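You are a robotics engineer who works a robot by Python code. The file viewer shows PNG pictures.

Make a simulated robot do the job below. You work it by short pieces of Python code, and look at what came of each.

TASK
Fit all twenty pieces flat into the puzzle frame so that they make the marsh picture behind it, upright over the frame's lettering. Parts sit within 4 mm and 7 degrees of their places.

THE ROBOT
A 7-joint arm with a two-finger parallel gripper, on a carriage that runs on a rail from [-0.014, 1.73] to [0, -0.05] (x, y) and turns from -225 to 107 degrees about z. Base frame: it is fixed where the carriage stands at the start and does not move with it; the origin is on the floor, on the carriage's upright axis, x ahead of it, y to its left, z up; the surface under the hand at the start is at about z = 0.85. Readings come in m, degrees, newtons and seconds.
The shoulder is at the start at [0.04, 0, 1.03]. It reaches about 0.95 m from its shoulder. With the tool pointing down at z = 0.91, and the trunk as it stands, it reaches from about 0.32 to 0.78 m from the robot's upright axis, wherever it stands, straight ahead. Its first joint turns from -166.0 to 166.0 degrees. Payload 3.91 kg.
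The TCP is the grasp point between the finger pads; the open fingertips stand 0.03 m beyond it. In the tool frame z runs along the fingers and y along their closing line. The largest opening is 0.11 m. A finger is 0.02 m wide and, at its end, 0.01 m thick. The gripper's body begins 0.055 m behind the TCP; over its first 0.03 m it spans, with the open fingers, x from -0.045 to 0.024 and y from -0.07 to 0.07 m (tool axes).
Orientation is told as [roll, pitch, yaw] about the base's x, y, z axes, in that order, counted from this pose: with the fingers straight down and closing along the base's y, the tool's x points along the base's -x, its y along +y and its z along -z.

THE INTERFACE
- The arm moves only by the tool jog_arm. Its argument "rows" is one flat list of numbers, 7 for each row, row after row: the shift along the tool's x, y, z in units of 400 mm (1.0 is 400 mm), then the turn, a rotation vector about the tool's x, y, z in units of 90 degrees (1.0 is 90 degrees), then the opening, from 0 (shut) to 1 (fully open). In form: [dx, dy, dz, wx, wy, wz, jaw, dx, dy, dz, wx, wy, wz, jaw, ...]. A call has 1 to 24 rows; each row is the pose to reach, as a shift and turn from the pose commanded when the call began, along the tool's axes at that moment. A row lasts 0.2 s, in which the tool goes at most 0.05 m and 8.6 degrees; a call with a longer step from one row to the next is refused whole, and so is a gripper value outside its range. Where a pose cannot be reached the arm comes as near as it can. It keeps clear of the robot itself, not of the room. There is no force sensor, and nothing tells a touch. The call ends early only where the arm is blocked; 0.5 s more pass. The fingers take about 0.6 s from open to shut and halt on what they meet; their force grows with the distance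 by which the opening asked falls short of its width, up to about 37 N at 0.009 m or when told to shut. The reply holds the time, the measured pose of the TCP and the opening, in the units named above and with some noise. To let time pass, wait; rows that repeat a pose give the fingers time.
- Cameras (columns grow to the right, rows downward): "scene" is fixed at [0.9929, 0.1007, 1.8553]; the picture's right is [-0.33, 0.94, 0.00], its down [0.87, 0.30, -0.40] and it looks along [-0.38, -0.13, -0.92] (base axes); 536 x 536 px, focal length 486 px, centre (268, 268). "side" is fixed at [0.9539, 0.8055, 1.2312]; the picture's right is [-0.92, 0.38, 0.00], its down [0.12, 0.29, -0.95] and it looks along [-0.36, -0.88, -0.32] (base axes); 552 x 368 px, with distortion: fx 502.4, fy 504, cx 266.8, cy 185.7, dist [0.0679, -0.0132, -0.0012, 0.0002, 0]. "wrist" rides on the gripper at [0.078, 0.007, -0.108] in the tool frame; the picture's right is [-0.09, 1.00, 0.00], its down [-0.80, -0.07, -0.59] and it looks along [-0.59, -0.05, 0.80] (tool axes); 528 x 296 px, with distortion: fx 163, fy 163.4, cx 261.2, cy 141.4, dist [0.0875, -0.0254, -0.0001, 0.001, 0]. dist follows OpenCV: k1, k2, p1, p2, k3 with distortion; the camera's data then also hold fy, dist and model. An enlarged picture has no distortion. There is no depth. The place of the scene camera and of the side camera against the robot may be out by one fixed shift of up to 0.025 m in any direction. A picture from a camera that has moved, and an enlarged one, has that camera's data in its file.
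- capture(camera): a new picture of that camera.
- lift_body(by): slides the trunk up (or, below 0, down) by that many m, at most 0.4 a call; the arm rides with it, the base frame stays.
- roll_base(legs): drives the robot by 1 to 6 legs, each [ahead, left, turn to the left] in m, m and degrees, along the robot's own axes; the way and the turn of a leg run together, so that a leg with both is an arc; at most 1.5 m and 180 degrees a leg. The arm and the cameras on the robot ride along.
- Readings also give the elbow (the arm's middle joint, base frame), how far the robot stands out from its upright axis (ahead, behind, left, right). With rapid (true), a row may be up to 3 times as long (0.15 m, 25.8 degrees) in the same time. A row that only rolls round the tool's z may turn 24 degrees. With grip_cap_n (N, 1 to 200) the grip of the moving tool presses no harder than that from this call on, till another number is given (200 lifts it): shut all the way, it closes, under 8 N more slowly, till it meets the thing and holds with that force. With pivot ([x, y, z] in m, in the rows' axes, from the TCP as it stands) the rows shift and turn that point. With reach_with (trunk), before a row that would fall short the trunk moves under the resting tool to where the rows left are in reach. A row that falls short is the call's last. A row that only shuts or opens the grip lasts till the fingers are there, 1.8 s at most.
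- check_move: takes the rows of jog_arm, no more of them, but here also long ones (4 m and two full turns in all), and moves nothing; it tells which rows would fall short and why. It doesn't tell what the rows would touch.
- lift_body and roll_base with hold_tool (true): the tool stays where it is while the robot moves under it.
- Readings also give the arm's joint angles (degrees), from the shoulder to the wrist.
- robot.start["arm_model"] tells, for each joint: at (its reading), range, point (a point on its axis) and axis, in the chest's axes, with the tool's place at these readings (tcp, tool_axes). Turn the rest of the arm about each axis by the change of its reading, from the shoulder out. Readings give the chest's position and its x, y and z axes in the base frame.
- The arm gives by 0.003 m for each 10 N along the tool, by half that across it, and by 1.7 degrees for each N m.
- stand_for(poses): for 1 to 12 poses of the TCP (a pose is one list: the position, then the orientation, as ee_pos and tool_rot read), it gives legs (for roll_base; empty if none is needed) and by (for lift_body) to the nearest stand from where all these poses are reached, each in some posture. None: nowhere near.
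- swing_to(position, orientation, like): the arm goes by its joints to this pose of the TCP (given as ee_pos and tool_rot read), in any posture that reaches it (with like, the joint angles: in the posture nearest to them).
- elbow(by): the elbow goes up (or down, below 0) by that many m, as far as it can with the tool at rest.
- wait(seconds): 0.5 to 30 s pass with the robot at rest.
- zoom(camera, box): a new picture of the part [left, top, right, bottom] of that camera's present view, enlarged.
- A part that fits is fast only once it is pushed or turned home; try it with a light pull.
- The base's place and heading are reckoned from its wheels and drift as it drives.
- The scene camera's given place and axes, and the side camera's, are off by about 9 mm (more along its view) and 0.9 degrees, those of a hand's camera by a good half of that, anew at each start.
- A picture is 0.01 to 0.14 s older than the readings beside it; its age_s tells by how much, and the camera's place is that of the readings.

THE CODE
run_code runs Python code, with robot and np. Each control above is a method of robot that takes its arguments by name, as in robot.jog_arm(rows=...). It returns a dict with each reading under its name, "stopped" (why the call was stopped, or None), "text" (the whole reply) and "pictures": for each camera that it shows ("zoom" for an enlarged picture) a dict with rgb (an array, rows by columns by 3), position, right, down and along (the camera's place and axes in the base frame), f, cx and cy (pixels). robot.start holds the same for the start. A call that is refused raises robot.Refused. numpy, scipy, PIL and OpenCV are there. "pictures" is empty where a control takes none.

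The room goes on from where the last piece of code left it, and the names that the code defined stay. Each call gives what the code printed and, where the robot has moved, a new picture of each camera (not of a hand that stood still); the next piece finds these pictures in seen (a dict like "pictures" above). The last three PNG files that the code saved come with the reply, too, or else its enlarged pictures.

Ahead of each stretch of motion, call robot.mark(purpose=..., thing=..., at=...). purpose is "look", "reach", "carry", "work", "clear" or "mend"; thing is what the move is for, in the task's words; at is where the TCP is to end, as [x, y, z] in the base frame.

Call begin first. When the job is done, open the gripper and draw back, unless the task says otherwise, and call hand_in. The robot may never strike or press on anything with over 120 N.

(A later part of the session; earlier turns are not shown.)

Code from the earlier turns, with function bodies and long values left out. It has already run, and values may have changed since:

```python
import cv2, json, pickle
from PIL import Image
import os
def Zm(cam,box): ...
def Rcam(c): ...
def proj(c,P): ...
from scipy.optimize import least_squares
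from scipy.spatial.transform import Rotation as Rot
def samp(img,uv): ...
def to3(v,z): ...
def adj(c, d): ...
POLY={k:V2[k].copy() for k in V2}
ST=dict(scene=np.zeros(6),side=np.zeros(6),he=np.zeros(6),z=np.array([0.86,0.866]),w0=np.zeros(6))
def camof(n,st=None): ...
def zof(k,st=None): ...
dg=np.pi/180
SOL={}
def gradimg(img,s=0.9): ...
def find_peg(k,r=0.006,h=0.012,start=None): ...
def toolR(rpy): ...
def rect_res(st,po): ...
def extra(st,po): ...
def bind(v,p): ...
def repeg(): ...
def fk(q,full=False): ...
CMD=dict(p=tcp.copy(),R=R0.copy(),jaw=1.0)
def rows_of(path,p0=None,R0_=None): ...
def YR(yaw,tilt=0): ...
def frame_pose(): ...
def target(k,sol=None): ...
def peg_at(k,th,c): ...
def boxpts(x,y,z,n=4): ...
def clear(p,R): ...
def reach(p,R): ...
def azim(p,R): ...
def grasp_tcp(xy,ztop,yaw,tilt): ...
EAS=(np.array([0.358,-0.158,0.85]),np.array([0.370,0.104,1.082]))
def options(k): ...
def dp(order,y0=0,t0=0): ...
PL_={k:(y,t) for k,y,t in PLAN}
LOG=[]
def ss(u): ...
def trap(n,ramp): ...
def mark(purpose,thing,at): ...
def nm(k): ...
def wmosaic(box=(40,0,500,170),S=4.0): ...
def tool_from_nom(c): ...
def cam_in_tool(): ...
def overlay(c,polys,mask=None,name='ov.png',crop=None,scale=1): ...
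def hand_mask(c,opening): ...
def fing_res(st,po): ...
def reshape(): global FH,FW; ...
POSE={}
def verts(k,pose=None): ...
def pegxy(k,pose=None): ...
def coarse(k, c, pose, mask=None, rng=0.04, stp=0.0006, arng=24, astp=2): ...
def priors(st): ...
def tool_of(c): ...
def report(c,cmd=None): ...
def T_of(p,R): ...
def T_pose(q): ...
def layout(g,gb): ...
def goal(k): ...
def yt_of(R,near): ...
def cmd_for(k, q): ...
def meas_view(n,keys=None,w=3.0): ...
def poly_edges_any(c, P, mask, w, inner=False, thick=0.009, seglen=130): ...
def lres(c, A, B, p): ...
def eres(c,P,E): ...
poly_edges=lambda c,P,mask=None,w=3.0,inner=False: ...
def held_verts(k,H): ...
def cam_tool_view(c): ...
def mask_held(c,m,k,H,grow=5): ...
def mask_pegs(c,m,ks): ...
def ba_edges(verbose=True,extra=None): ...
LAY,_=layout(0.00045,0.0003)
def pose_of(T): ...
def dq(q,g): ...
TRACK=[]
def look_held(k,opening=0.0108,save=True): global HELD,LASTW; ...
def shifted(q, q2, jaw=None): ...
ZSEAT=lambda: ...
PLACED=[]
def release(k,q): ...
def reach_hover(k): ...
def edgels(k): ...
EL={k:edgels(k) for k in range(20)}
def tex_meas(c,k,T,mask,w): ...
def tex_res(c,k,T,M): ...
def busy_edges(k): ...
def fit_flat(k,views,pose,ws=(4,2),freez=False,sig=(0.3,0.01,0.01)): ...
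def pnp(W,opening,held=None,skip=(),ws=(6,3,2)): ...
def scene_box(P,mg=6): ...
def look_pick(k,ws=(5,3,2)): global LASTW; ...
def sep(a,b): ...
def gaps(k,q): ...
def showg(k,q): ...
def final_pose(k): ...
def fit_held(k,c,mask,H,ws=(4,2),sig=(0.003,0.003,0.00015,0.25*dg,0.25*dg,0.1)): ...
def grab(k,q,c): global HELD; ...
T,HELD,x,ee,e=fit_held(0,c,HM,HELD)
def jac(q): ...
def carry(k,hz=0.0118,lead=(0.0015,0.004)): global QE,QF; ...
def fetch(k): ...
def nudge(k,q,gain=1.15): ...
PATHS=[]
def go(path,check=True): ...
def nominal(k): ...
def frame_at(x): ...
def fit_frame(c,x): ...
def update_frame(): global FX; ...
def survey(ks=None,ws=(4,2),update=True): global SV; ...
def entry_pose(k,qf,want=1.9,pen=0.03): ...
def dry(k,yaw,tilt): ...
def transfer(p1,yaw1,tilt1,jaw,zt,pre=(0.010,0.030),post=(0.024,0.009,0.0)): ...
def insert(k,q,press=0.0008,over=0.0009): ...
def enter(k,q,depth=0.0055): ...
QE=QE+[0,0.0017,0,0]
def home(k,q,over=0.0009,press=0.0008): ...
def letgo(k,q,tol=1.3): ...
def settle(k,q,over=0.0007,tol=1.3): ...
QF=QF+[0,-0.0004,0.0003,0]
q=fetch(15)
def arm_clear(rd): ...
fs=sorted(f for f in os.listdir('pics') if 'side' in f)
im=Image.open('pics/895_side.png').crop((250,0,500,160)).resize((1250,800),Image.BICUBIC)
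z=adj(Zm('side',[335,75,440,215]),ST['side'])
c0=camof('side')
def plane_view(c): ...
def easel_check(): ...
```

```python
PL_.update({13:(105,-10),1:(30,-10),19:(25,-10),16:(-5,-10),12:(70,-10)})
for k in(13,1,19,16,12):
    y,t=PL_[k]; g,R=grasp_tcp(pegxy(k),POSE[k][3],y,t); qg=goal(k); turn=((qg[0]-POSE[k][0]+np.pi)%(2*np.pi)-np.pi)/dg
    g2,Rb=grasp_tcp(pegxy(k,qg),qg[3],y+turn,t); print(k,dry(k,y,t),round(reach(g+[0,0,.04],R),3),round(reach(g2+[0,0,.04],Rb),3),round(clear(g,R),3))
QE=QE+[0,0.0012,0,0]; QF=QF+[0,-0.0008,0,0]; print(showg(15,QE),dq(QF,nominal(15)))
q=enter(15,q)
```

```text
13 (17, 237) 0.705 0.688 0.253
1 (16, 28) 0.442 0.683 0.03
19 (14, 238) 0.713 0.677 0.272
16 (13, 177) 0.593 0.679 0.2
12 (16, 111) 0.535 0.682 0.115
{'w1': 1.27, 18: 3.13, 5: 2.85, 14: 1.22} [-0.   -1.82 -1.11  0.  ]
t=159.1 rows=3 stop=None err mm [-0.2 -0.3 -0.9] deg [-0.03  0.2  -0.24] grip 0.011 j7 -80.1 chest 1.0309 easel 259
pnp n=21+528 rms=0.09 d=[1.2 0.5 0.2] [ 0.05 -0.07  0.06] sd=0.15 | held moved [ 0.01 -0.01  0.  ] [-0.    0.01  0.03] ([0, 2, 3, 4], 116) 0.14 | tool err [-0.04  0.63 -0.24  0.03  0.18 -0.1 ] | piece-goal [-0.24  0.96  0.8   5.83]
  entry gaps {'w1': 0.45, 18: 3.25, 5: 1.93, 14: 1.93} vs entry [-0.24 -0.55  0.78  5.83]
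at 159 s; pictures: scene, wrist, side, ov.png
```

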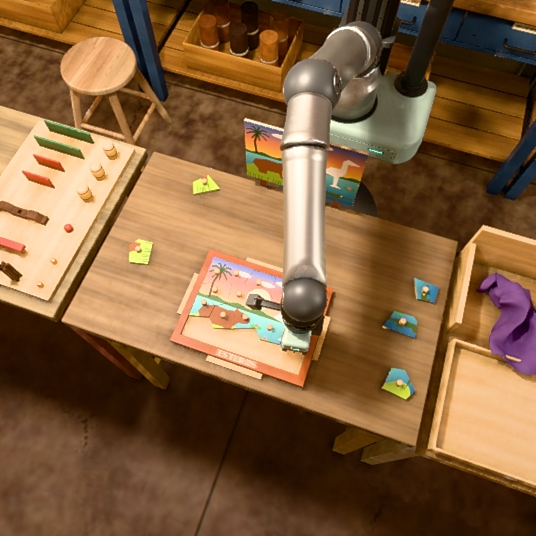

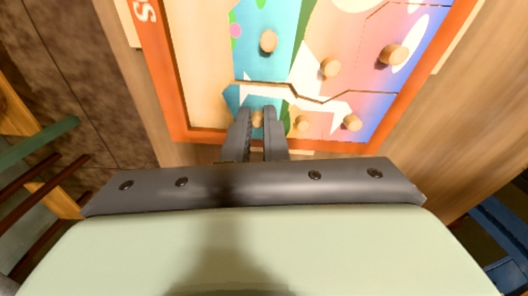

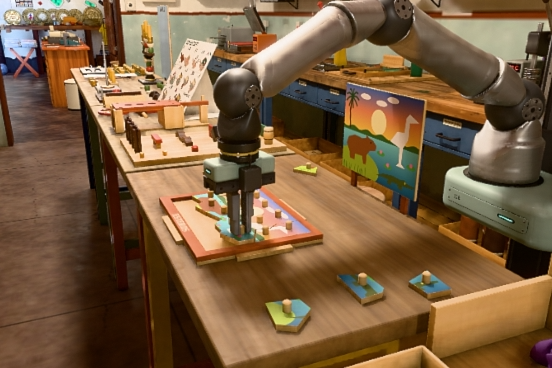

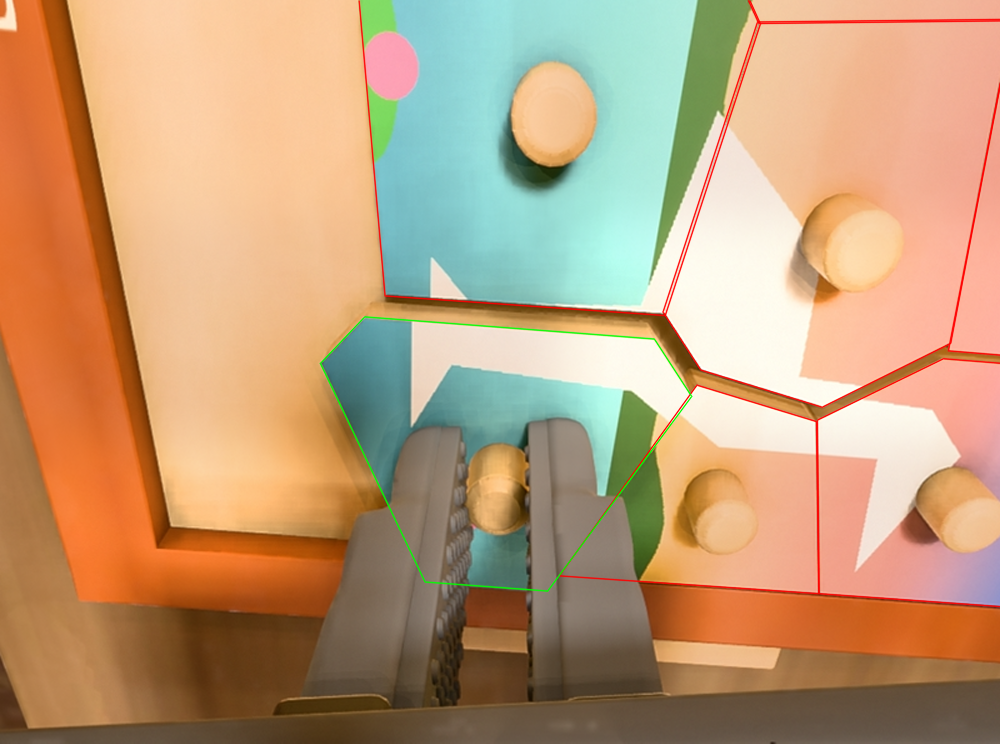

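```python
q=home(15,q,over=0.0002); letgo(15,q,tol=1.5); q=fetch(13); print(arm_clear(LOG[-1][1]))
```

```text
t=160.2 rows=4 stop=None err mm [ 1.   1.  -0.6] deg [0.   0.   0.03] grip 0.011 j7 -80.2 chest 1.0309 easel 257
pnp n=4+130 rms=0.25 d=[ 3.3  3.  -0.1] [ 1.12 -0.65 -0.78] sd=0.52 | held moved [ 0.06 -0.07  0.  ] [-0.    0.01 -0.05] ([2], 117) 0.1 | tool err [-1.13 -1.68 -0.3  -0.93 -1.04  0.38] | piece-goal [ 0.43 -1.38 -2.7  -0.87]
  seated gaps {'w1': 3.86, 18: -0.83, 5: 1.41, 14: -1.48} vs final [ 0.43 -0.58 -2.7  -0.87]
  vs true place [ 0.43 -2.4  -3.81 -0.87]
Traceback (most recent call last):
  File "code51", line 2, in <module>
    q=home(15,q,over=0.0002); letgo(15,q,tol=1.5); q=fetch(13); print(arm_clear(LOG[-1][1]))
                              ~~~~~^^^^^^^^^^^^^^
  File "code42", line 11, in letgo
    assert np.hypot(dn[1],dn[2])<3.2 and max(d[1],d[2])<tol,'off'
           ^^^^^^^^^^^^^^^^^^^^^^^^^^^^^^^^^^^^^^^^^^^^^^^^
AssertionError: off
at 160 s; pictures: scene, wrist, side, ov.png
```

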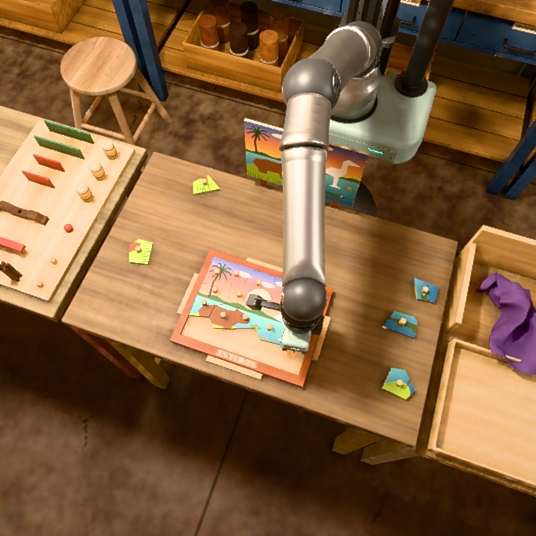

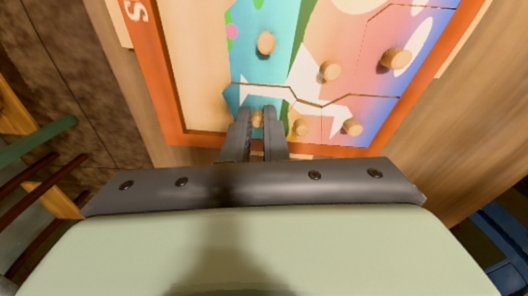

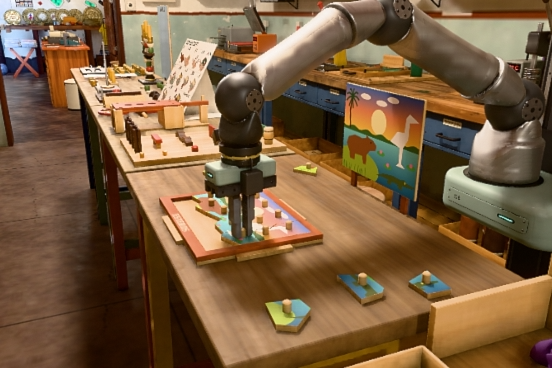

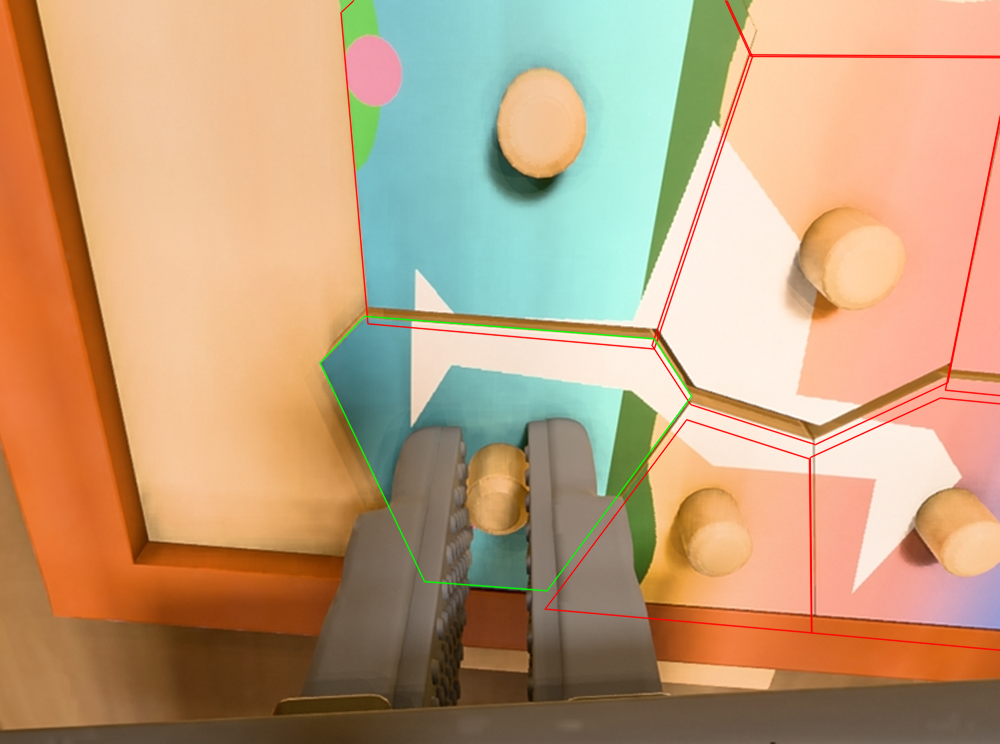

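```python
def pnp1(W,m,c0,x,ks,ws):
    objs=[(k,verts(k),1.0) for k in ks]+[(k,to3(POLY[k],zof(k)),0.35) for k in('fi','fo')]
    for w in ws:
        c=adj(c0,x); mm=mask_pegs(c,m,ks); A=[];B=[];p=[];wt=[]
        for k,P,ww in objs:
            be=busy_edges(k)
            if len(be)==len(P): continue
            for i,pp,w_ in poly_edges(c,P,mm,w,inner=(k=='fi')):
                if i not in be: A.append(P[i]);B.append(P[(i+1)%len(P)]);p.append(pp);wt.append(w_*ww)
        A,B,p,wt=map(np.array,(A,B,p,wt)); TP=[np.zeros((0,3))];TU=[np.zeros((0,2))];TN=[np.zeros((0,2))]
        for k in ks:
            T=T_pose(POSE[k]); M=tex_meas(c,k,T,mm,w)
            if len(M[0])>5: TP.append(to3(EL[k][0][M[0]],0)@T[:3,:3].T+T[:3,3]);TU.append(M[1]);TN.append(M[2]*min(0.5,3/np.sqrt(len(M[0]))))
        TP,TU,TN=map(np.vstack,(TP,TU,TN))
        if len(A)==0: return -1,np.zeros(6),'pnp none'
        def f(x):
            c=adj(c0,x); return np.r_[(lres(c,A,B,p)*wt[:,None]).ravel()/0.4,((proj(c,TP)-TU)*TN).sum(1)/0.4,x/([0.0006]*3+[0.12*dg]*3)]
        s=least_squares(f,x,loss='soft_l1' if w>3 else 'cauchy',f_scale=1.2,x_scale=[.001]*3+[.005]*3); x=s.x
    rr=s.fun[:-6]*0.4; sd=np.sqrt(np.diag(np.linalg.inv(s.jac.T@s.jac)))
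    return (np.abs(rr)<0.4).sum(),x,f"pnp n={len(A)}+{len(TP)} rms={np.sqrt((rr**2).mean()):.2f} d={np.round(x[:3]*1000,1)} {np.round(x[3:]/dg,2)} sd={sd[:3].max()*1000:.2f}"
def pnp(W,opening,held=None,skip=()):
    HM=hand_mask(W,opening); m=HM if held is None else mask_held(W,HM,held,HELD)
    c0=adj(W,ST['he']); ks=[k for k in POSE if k!=held and k not in skip]; pc,Rc=cam_in_tool(); R0c=Rcam(c0)
    def init(e):
        Rt=Rot.from_rotvec(e[3:]*dg).as_matrix()@CMD['R']; p=CMD['p']+e[:3]/1000+Rt@pc
        return np.r_[R0c@(p-c0['position']),Rot.from_matrix(R0c@Rt@Rc).as_rotvec()]
    x1=init(TRACK[-1][1]); best=max((pnp1(W,m,c0,x,ks,ws) for x,ws in((np.zeros(6),(8,4,2)),(x1,(6,3,2)),(x1/2,(10,4,2)))),key=lambda b:b[0])
    return adj(c0,best[1]),HM,best[2]
TRACK.pop(); q=look_held(15); print(showg(15,q),dq(q,QF),dq(q,nominal(15)))
```

```text
pnp n=19+528 rms=0.10 d=[0.7 2.7 0.7] [ 0.07 -0.    0.03] sd=0.14 | held moved [-0.03  0.03  0.  ] [-0.    0.01  0.1 ] ([2, 3], 117) 0.12 | tool err [-0.29  0.65  0.14  0.02  0.06  0.13] | piece-goal [ 0.27 -1.21  0.19 -0.49]
{'w1': 1.01, 18: 1.26, 5: 0.42, 14: 1.46} [ 0.27 -0.41  0.19 -0.49] [ 0.27 -2.23 -0.92 -0.49]
at 160 s; pictures: ov.png
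```

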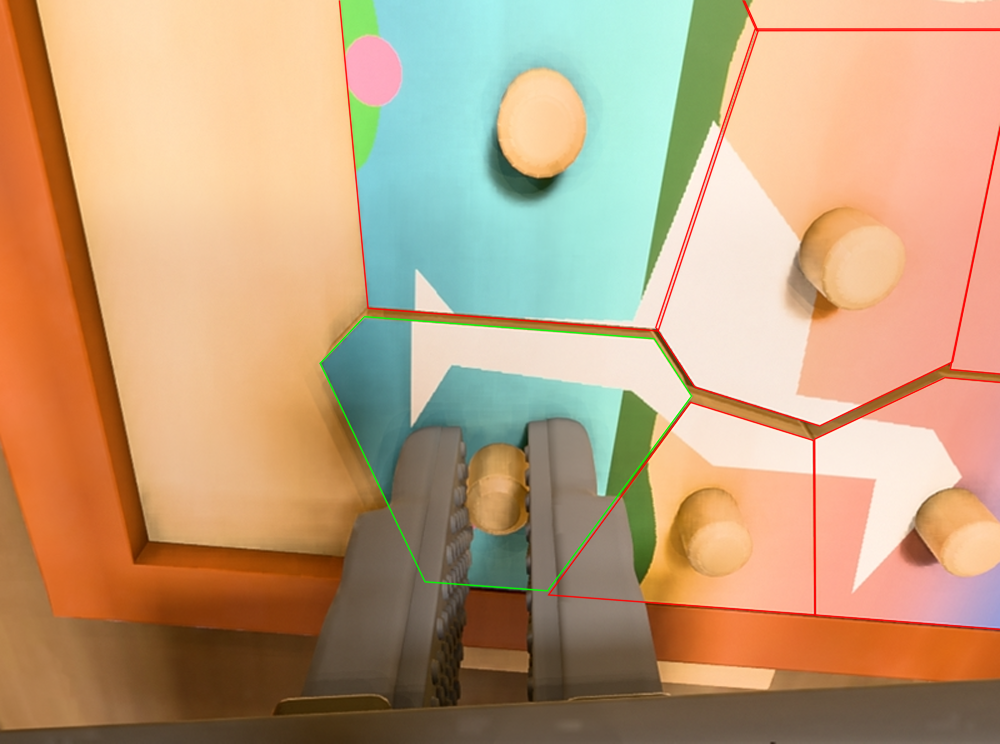

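```python
for k in(13,1,19,16,12): LAY[k]=LAY[k].copy(); LAY[k][1]=SOL[k][1]-0.0008
print({k:np.round((LAY[k]-SOL[k])[1:]*1000,1).tolist() for k in(13,1,19,16,12)})
letgo(15,q); q=fetch(13); print(arm_clear(LOG[-1][1]))
```

```text
{13: [-0.8, 0.1], 1: [-0.8, -0.5], 19: [-0.8, -1.2], 16: [-0.8, -1.8], 12: [-0.8, -1.2]}
  vs true place [ 0.27 -2.23 -0.92 -0.49]
t=161.5 rows=3 stop=None err mm [0.4 0.7 1.1] deg [-0.02  0.1   0.03] grip 0.0267 j7 -80.7 chest 1.0309 easel 257
t=164.5 rows=13 stop=None err mm [ 0.9  1.  -0.1] deg [-0.14 -0.24 -0.13] grip 0.0267 j7 -125.6 chest 1.0311 easel 211
pnp n=2+59 rms=0.17 d=[ 0.   0.  -0.1] [ 0.02  0.02 -0.  ] sd=0.55 | tool err [-0.07  1.78 -0.61  0.   -0.04  0.04] | piece 13 [(7, 181)] 319 0.19 moved [ 0.02 -0.03  0.19 -0.  ]
 survey 15 [(3, 192)] 192 0.03 moved [ 0.17 -0.13 -0.01] vs true place [ 0.45 -2.39 -0.93] 
t=166.3 rows=5 stop=None err mm [ 0.3  0.4 -0.4] deg [-0.14 -0.24 -0.13] grip 0.0104 j7 -126.0 chest 1.0311 easel 254
pnp none | tool err [-0.13 -0.51 -0.05 -0.16 -0.02 -0.02] | gripped [(5, 44)] 0.27 moved [-0.18 -0.11 -1.39 -0.  ] peg in tool [-0.9 -0.2 26. ]
final [0. 0. 0. 0.] {'w2': 0.92, 'w3': 0.29, 2: 1.84, 4: 1.94} entry [ 0.   -0.27  0.87  0.  ] {'w2': 1.18, 'w3': 1.17, 2: 1.8, 4: 1.12}
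t=170.2 rows=17 stop=None err mm [-1.4  0.2 -0.7] deg [-0.1  -0.    0.04] grip 0.0104 j7 -9.3 chest 1.0298 easel 234
pnp n=26+735 rms=0.17 d=[-0.1 -0.3 -0.5] [-0.13 -0.07  0.  ] sd=0.18 | held moved [-0.03  0.03 -0.01] [-0.01 -0.    0.02] ([0, 2, 3, 4], 55) 0.26 | tool err [-1.41  0.42 -1.78  0.02 -0.19  0.05] | piece-goal [ 0.07 -1.78  2.03 11.24]
  hover gaps {'w2': 2.65, 'w3': 2.32, 2: 0.66, 4: -0.78} vs entry [ 0.07 -1.52  1.16 11.24]
(array([0.115, 0.127]), array([ 0.362, -0.082,  1.218]))
at 170 s; pictures: scene, wrist, side, sv.png, ov.png
```

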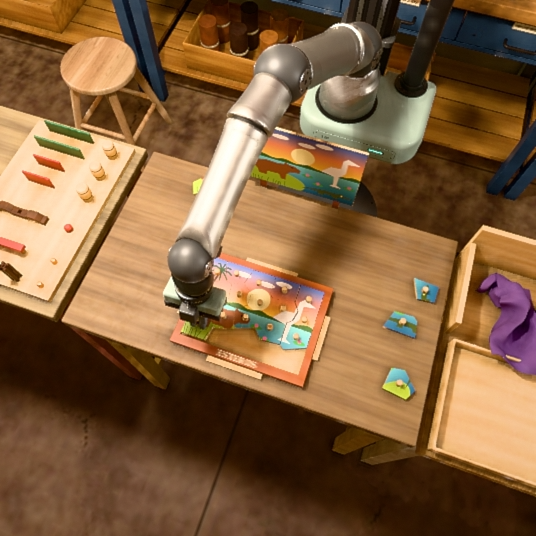

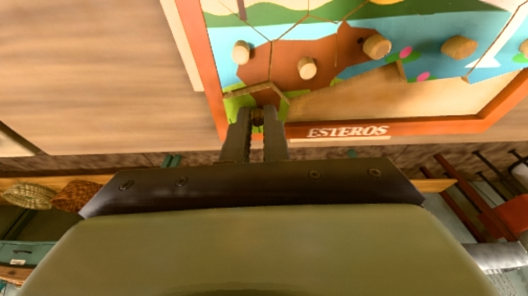

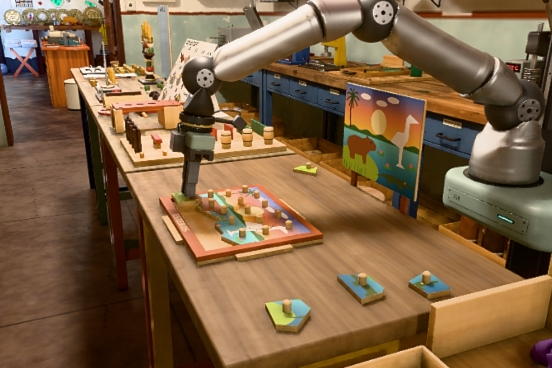

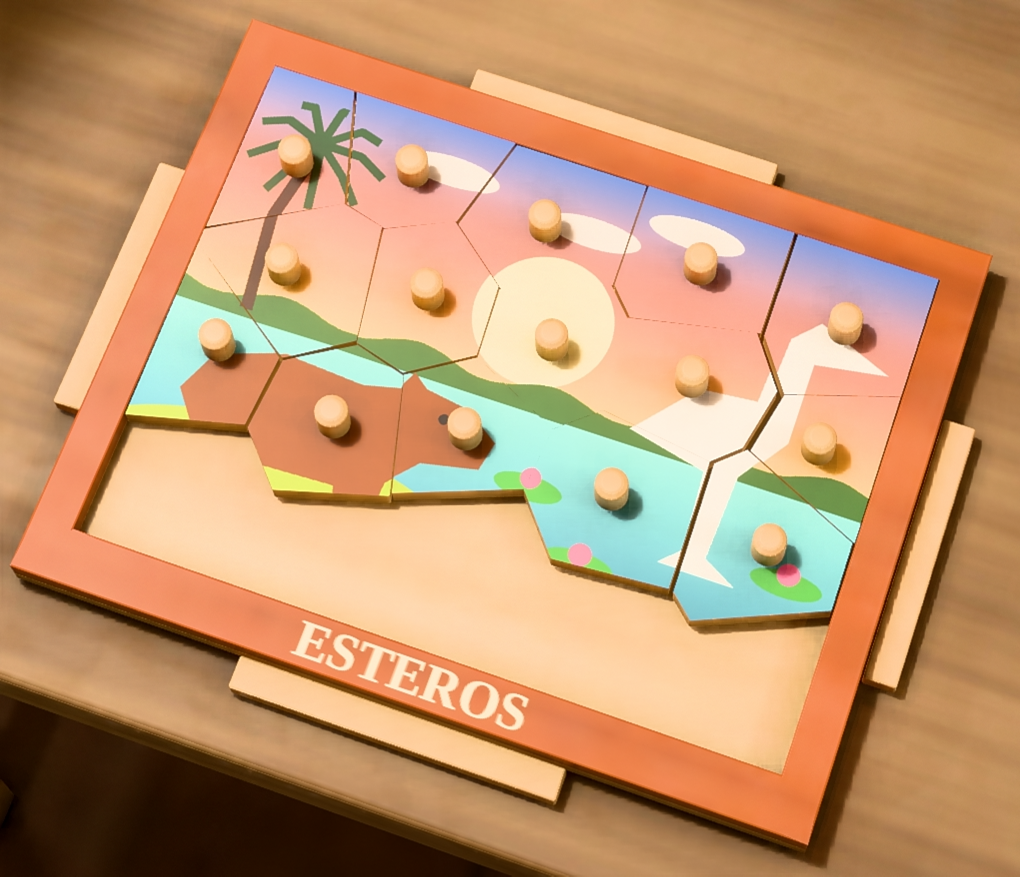

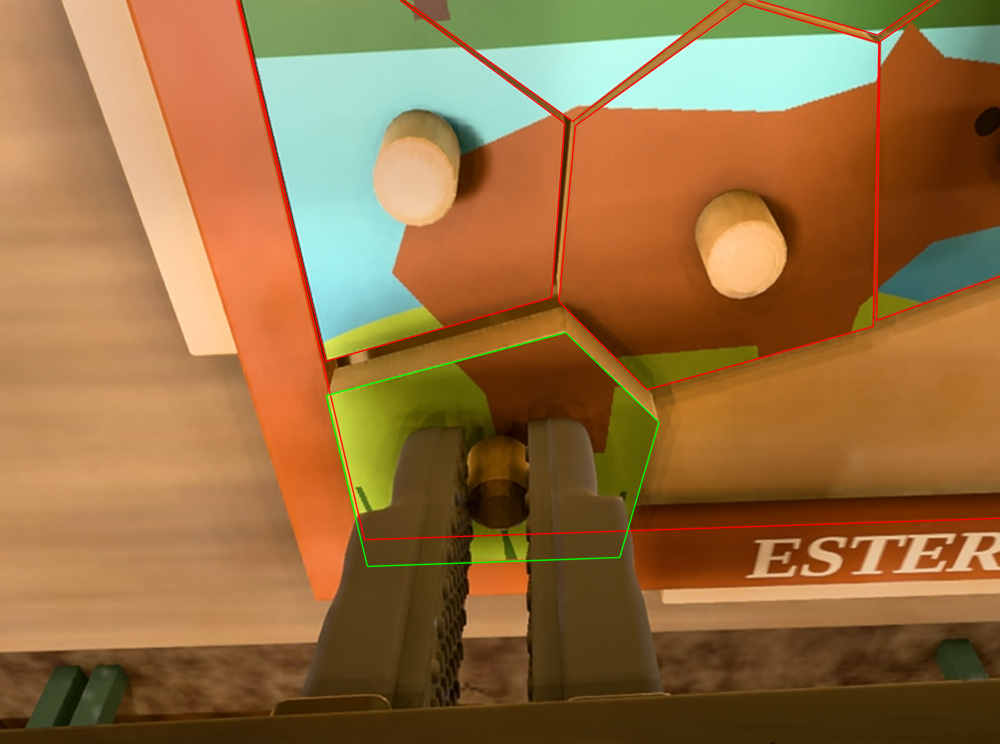

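```python
def side_zoom(P,cam='side'):
    base=robot.start['pictures'][cam]; H,W=base['rgb'].shape[:2]
    u=proj(adj(base,ST[cam]),np.array(P)); w,h=W/12,H/12
    return adj(Zm(cam,[u[0]-w,u[1]-h,u[0]+w,u[1]+h]),ST[cam])
def refine_height(k,q):
    global HELD
    W,c,HM=LASTW; sv=side_zoom(q[1:4]); Tt=T_of(*tool_of(c)); T0=Tt@HELD; d=T0[:3,3]-c['position']; d/=-d[2]
    def TT(x): T=T0.copy(); T[:3,3]+=-d*x[0]; return T
    x=np.zeros(1)
    for w in(5,3):
        E=poly_edges(sv,held_verts(k,TT(x)),None,w); M=tex_meas(sv,k,TT(x),None,w)
        s=least_squares(lambda x:np.r_[eres(sv,held_verts(k,TT(x)),E)/0.4,tex_res(sv,k,TT(x),M)/0.4,x/0.001],x,loss='cauchy',x_scale=0.001); x=s.x
    print('  side check: higher by',round(x[0]*1000,2),'mm',sorted(set(e[0] for e in E)),len(M[0]),round(float(np.median(np.abs(s.fun[:-1]))*0.4),2))
    overlay(sv,[(held_verts(k,TT(x)),(0,255,0))]+[(verts(j),(255,0,0)) for j in PLACED],name='b.png',scale=2)
    if abs(x[0])<0.0015 and len(E)>=2: HELD=np.linalg.inv(Tt)@TT(x)
    return pose_of(Tt@HELD)
q=refine_height(13,q); print(dq(q,QE),showg(13,q))
q=enter(13,q)
```

```text
side check: higher by 0.1 mm [0, 1, 4] 310 0.08
[ 0.07 -1.59  1.17 11.34] {'w2': 2.73, 'w3': 2.32, 2: 0.58, 4: -0.84}
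t=171.1 rows=3 stop=None err mm [ 1.   0.1 -0.7] deg [-0.    0.1   0.13] grip 0.0104 j7 -9.4 chest 1.0298 easel 246
pnp n=24+632 rms=0.18 d=[ 0.4 -0.7 -1. ] [-0.26  0.06 -0.03] sd=0.20 | held moved [-0.01 -0.01 -0.01] [-0.   -0.   -0.04] ([0, 2, 3, 4], 56) 0.28 | tool err [-0.46  0.64 -0.54 -0.02 -0.19  0.14] | piece-goal [0.05 0.32 1.24 6.37]
  entry gaps {'w2': 0.57, 'w3': 1.51, 2: 2.48, 4: 1.25} vs entry [0.05 0.59 0.37 6.37]
at 171 s; pictures: scene, wrist, side, b.png, ov.png
```

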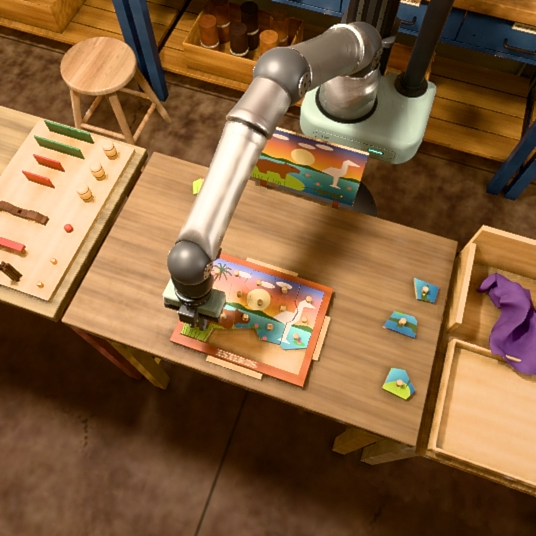

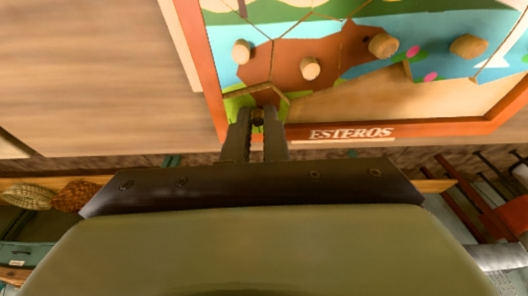

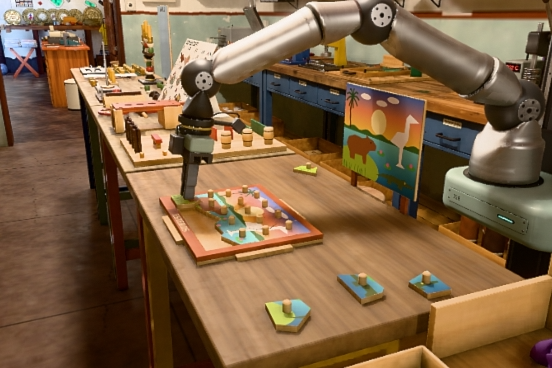

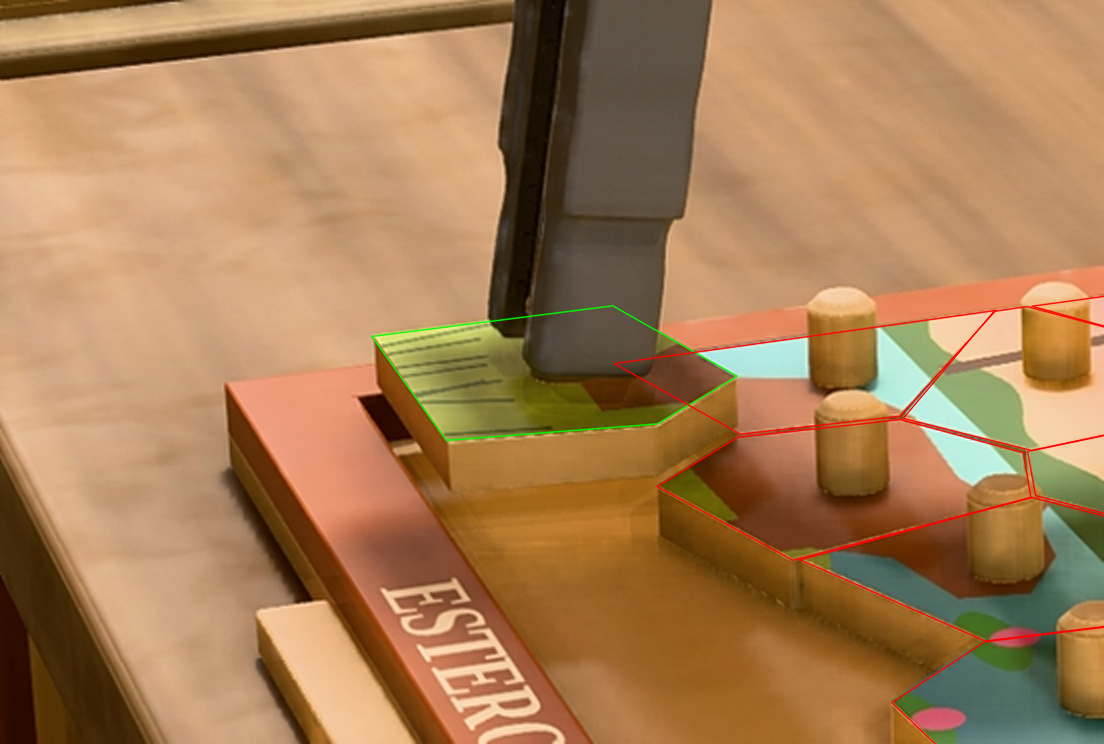

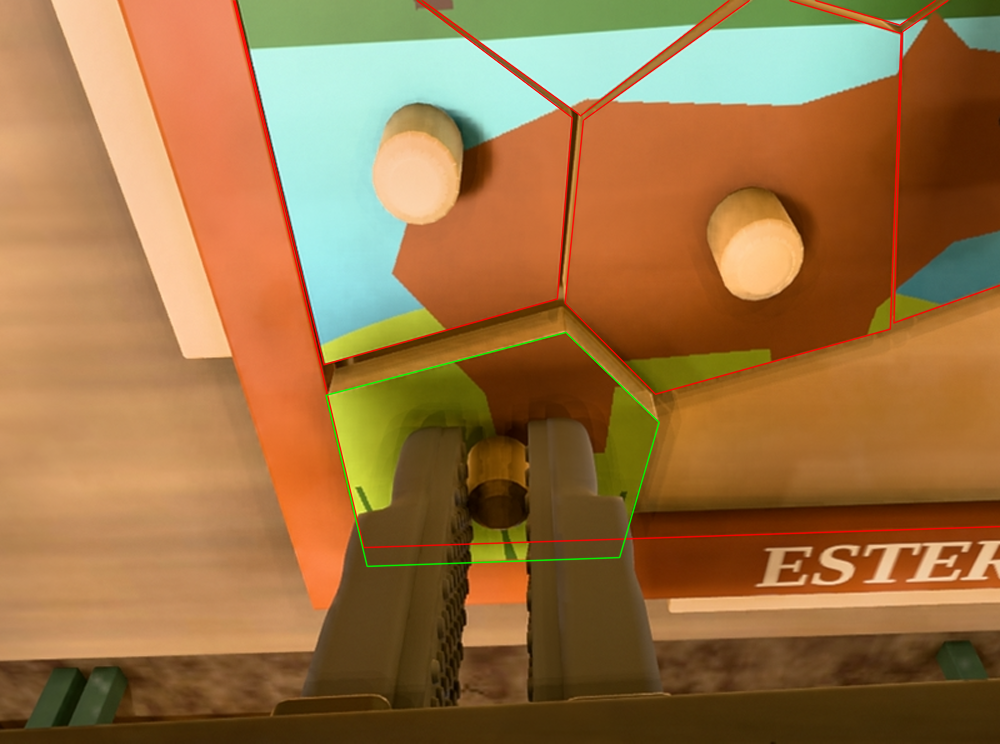

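```python
q=home(13,q,over=0.0007); letgo(13,q); q=fetch(1); q=refine_height(1,q); print(dq(q,QE),showg(1,q))
```

```text
t=172.1 rows=4 stop=None err mm [-0.2  0.5 -0.2] deg [ 0.   -0.    0.18] grip 0.0104 j7 -9.5 chest 1.0298 easel 245
pnp n=24+633 rms=0.19 d=[ 0.9 -0.3 -1.2] [-0.16  0.06  0.  ] sd=0.17 | held moved [-0.17 -0.   -0.  ] [-0.    0.    0.07] ([0], 56) 0.13 | tool err [-0.78  0.7   0.8  -0.03 -0.21  0.19] | piece-goal [ 0.12 -0.82 -0.06  0.38]
  seated gaps {'w2': 1.68, 'w3': 0.2, 2: 1.08, 4: 1.39} vs final [ 0.12 -0.82 -0.06  0.38]
  vs true place [ 0.12 -1.62 -0.    0.38]
t=173.4 rows=3 stop=None err mm [-0.   1.2 -1.8] deg [ 0.   -0.    0.18] grip 0.0266 j7 -9.7 chest 1.0298 easel 245
t=176.2 rows=12 stop=None err mm [ 0.2  0.9 -1.3] deg [ 0.  -0.   0.1] grip 0.0266 j7 -67.7 chest 1.0302 easel 28
pnp none | tool err [ 0.85  0.58 -1.79  0.18 -0.1   0.11] | piece 1 [(5, 87)] 215 0.3 moved [-0.7  -0.11 -0.12 -0.  ]
 survey 13 [(1, 315)] 319 0.01 moved [-0.04  0.05 -0.02] vs true place [ 0.08 -1.56 -0.02] 
t=178.0 rows=5 stop=None err mm [0.3 0.1 0.8] deg [ 0. -0.  0.] grip 0.0106 j7 -67.4 chest 1.0302 easel 30
pnp none | tool err [ 0.23  1.36 -0.84  0.05 -0.06  0.15] | gripped [(5, 2)] 0.8 moved [ 0.64 -1.04  0.69 -0.  ] peg in tool [ 0.5  0.1 25.6]
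Traceback (most recent call last):
  File "code55", line 2, in <module>
    q=home(13,q,over=0.0007); letgo(13,q); q=fetch(1); q=refine_height(1,q); print(dq(q,QE),showg(1,q))
                                             ~~~~~^^^
  File "code30", line 15, in fetch
    grab(k,q,c); return carry(k)
    ~~~~^^^^^^^
  File "code27", line 53, in grab
    assert e<0.6
           ^^^^^
AssertionError
at 178 s; pictures: scene, wrist, side, ov.png, sv.png
```

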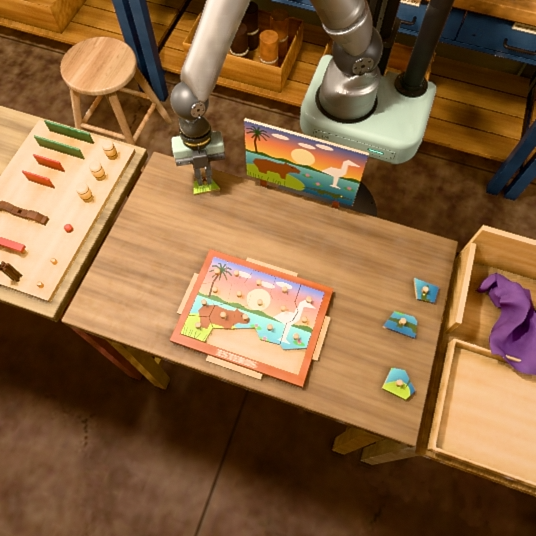

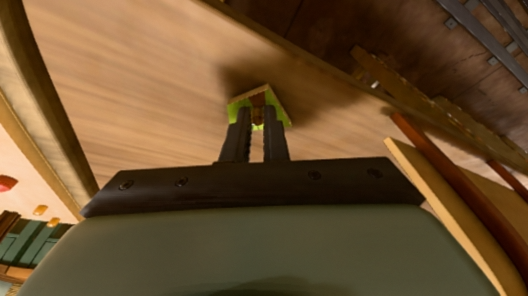

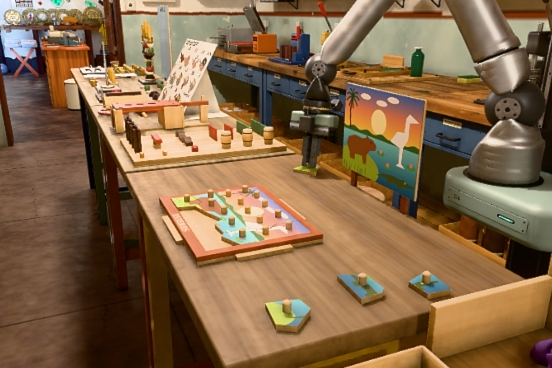

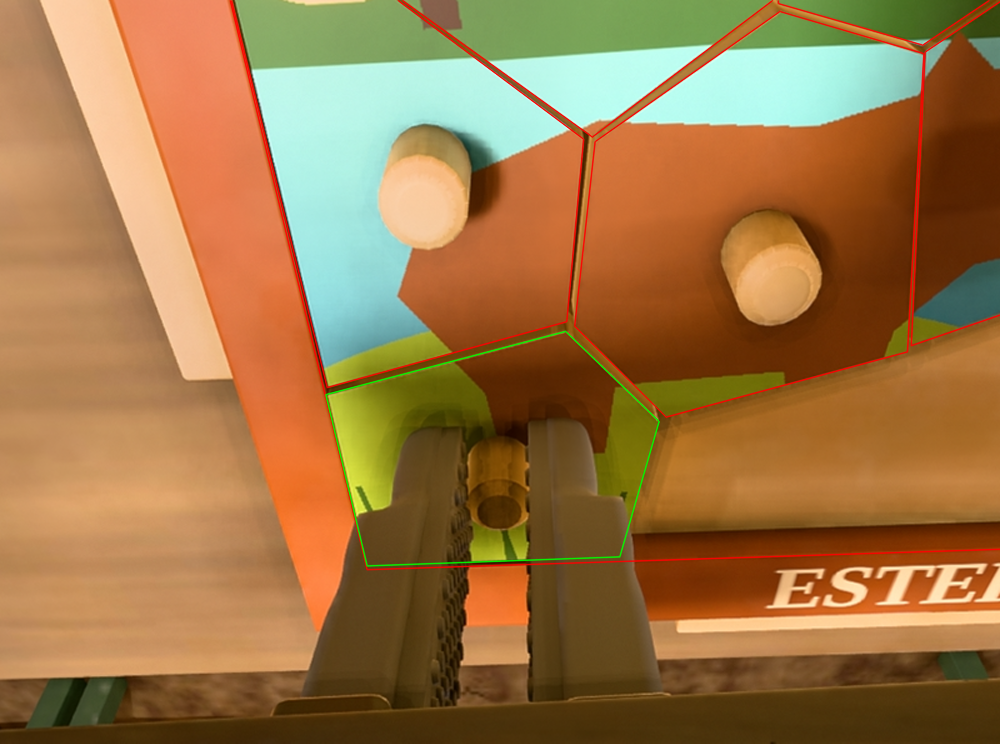

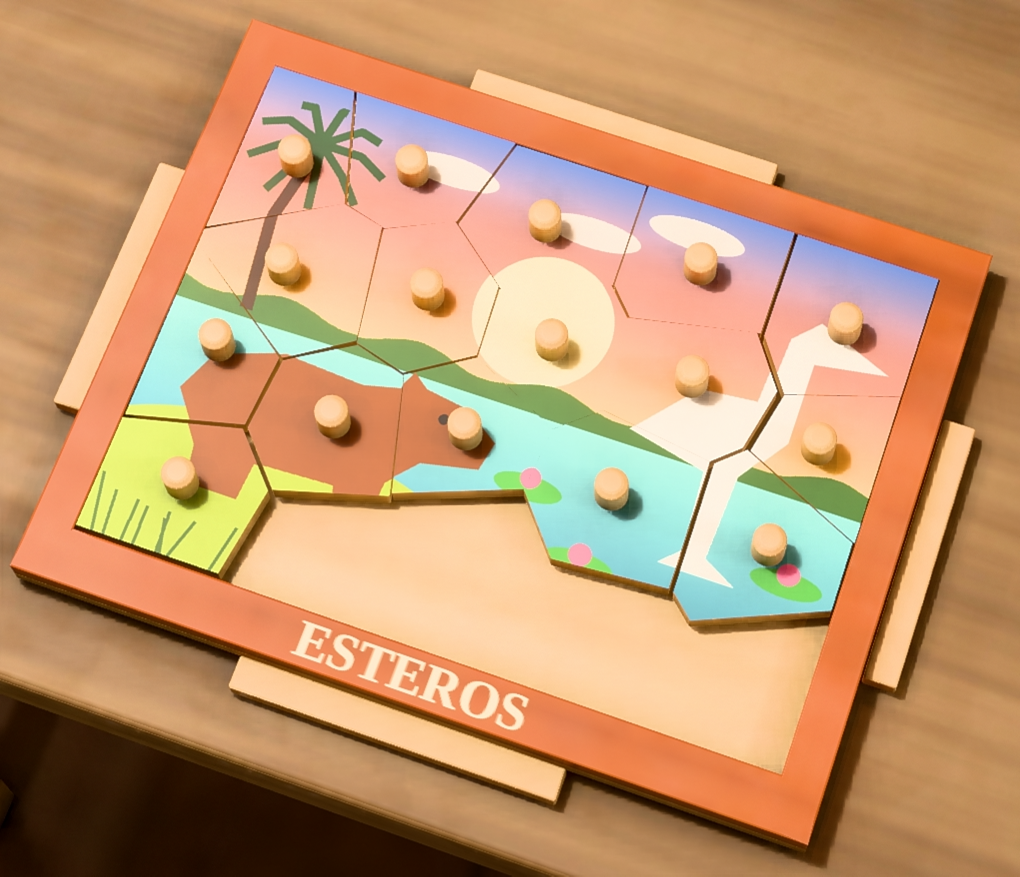

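```python
k=1; sc=side_zoom(POSE[1][1:4],'scene'); sd=side_zoom(POSE[1][1:4]); W=wmosaic(); cw=adj(W,ST['he']); HM=hand_mask(W,0.0108)
qs,n,e=fit_flat(1,[(sc,None)],POSE[1],ws=(5,3,2)); print(dq(qs,POSE[1]),n,e); qs2,n,e=fit_flat(1,[(sd,None)],qs,ws=(3,2)); print(dq(qs2,qs),n,e)
for nm_,c in(('scene',sc),('side',sd)):
    E=poly_edges(c,verts(1,qs),None,3); print(nm_,[(e[0],np.round(r_,2).tolist()) for e,r_ in zip(E,eres(c,verts(1,qs),E).reshape(-1,2))])
qw,n,e=fit_flat(1,[(cw,mask_pegs(cw,HM,[1]))],POSE[1]); E=poly_edges(cw,verts(1,qw),HM,3); print('wrist',[(e[0],np.round(r_,2).tolist()) for e,r_ in zip(E,eres(cw,verts(1,qw),E).reshape(-1,2))])
overlay(sc,[(verts(1,qs),(255,0,0))],name='a.png',crop=(130,130,400,400),scale=4); overlay(sd,[(verts(1,qs),(255,0,0))],name='b.png',crop=(150,100,400,270),scale=4); _=overlay(cw,[(verts(1,qw),(255,0,0))],HM,name='c.png',crop=(650,280,1020,560),scale=3)
```

```text
[ 0.4   0.73 -0.21  0.  ] [(4, 214)] 0.1
[-0.48  0.85  0.21 -0.  ] [(3, 168)] 0.2
scene [(1, [-0.32, -0.09]), (2, [1.34, -0.18]), (2, [-0.02, -0.35]), (3, [-0.08, 0.31])]
side [(1, [0.79, 1.24]), (2, [1.38, -0.21]), (2, [-0.14, -0.67]), (3, [-0.46, 1.59])]
wrist [(0, [0.12, -0.25]), (0, [-0.22, -0.4]), (1, [0.62, 0.7]), (1, [0.67, 0.42]), (3, [1.61, 1.68])]
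at 178 s; pictures: a.png, b.png, c.png
```

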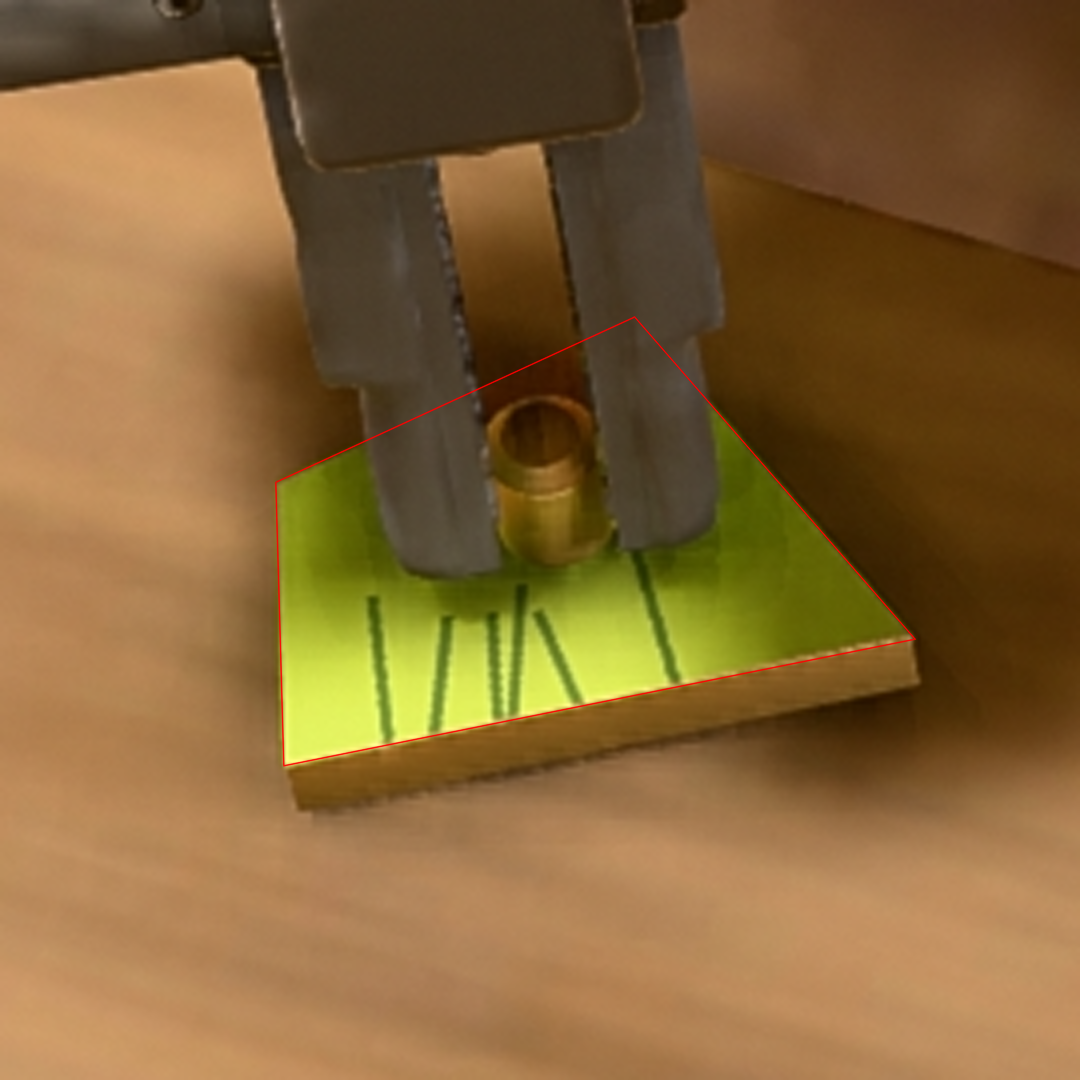

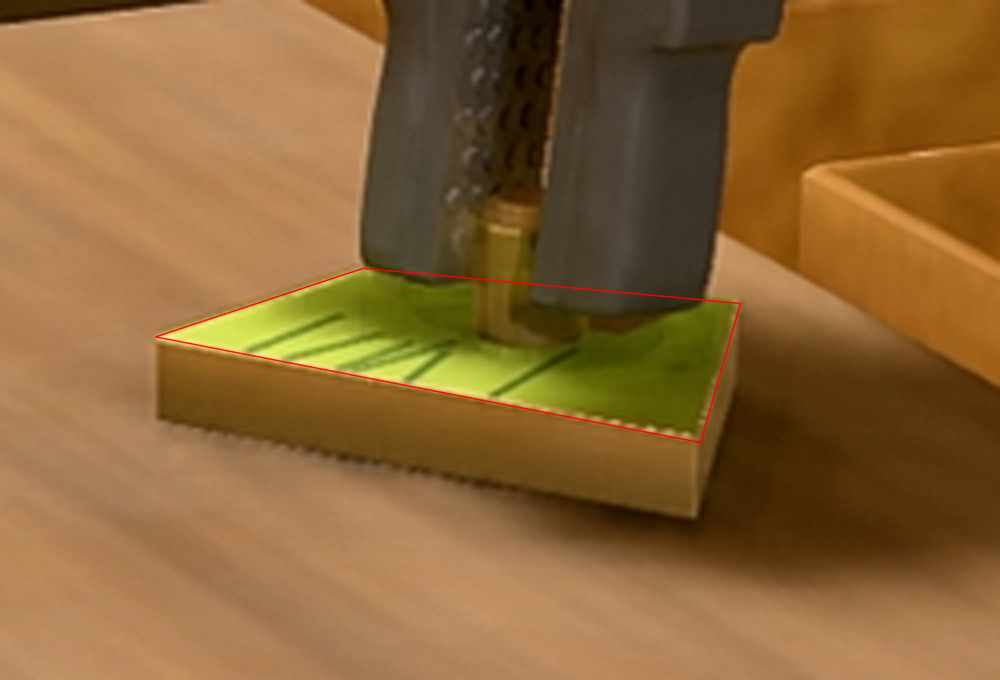

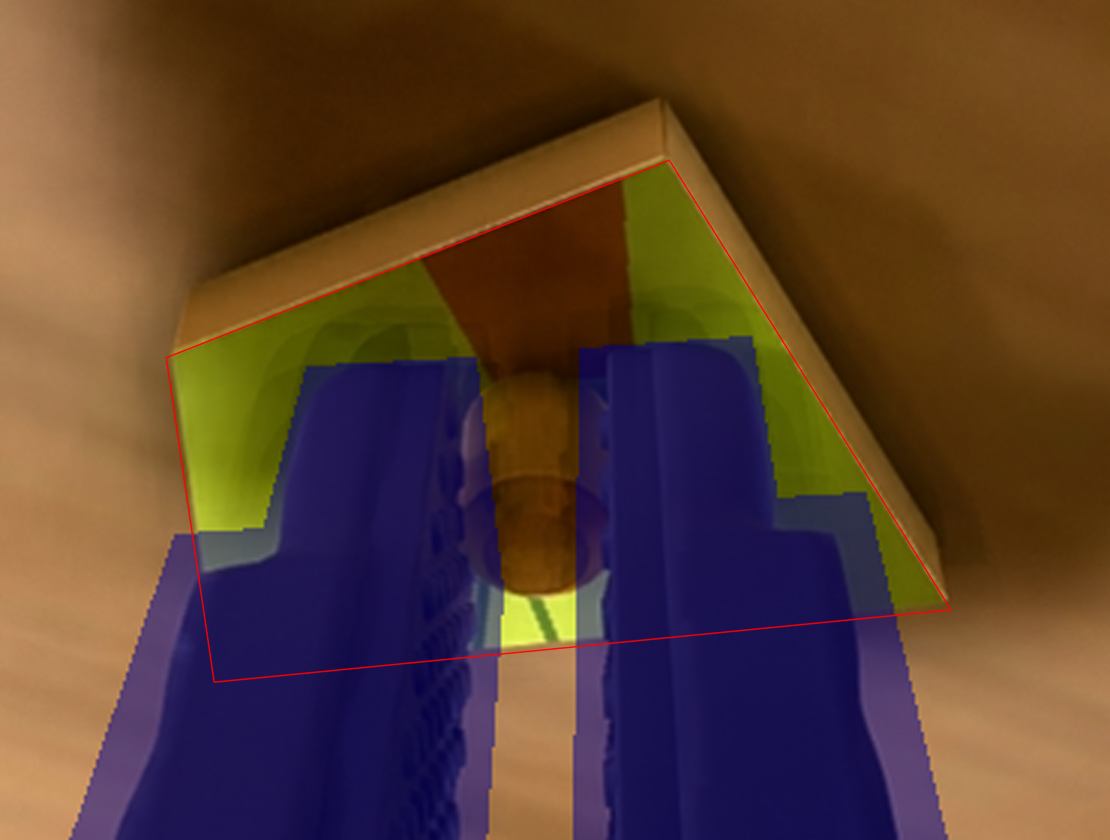

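```python
q=carry(1); q=refine_height(1,q); print(dq(q,QE),showg(1,q))
```

```text
final [0. 0. 0. 0.] {'w2': 0.96, 7: 2.78, 4: 1.32, 13: 0.6} entry [ 0.   -1.37  7.89  0.  ] {'w2': 2.26, 7: 3.28, 4: 2.26, 13: 8.21}
t=181.6 rows=16 stop=None err mm [ 1.  -1.   0.4] deg [-0.19  0.11 -0.01] grip 0.0106 j7 1.8 chest 1.0302 easel 27
pnp n=23+972 rms=0.16 d=[ 0.9 -0.3 -1. ] [-0.05  0.02 -0.05] sd=0.12 | held moved [-0.14  0.07 -0.  ] [0.01 0.   0.3 ] ([0, 1], 13) 0.46 | tool err [ 1.05  0.03  0.37 -0.07  0.03 -0.  ] | piece-goal [ 0.29 -0.68  8.64 13.36]
  hover gaps {'w2': 1.43, 7: 4.09, 4: 3.07, 13: 9.0} vs entry [ 0.29  0.7   0.76 13.36]
  side check: higher by -0.98 mm [1, 2] 203 0.1
[ 0.29  1.45  0.64 12.39] {'w2': 0.67, 7: 4.78, 4: 3.76, 13: 9.0}
at 182 s; pictures: scene, wrist, side, ov.png, b.png
```

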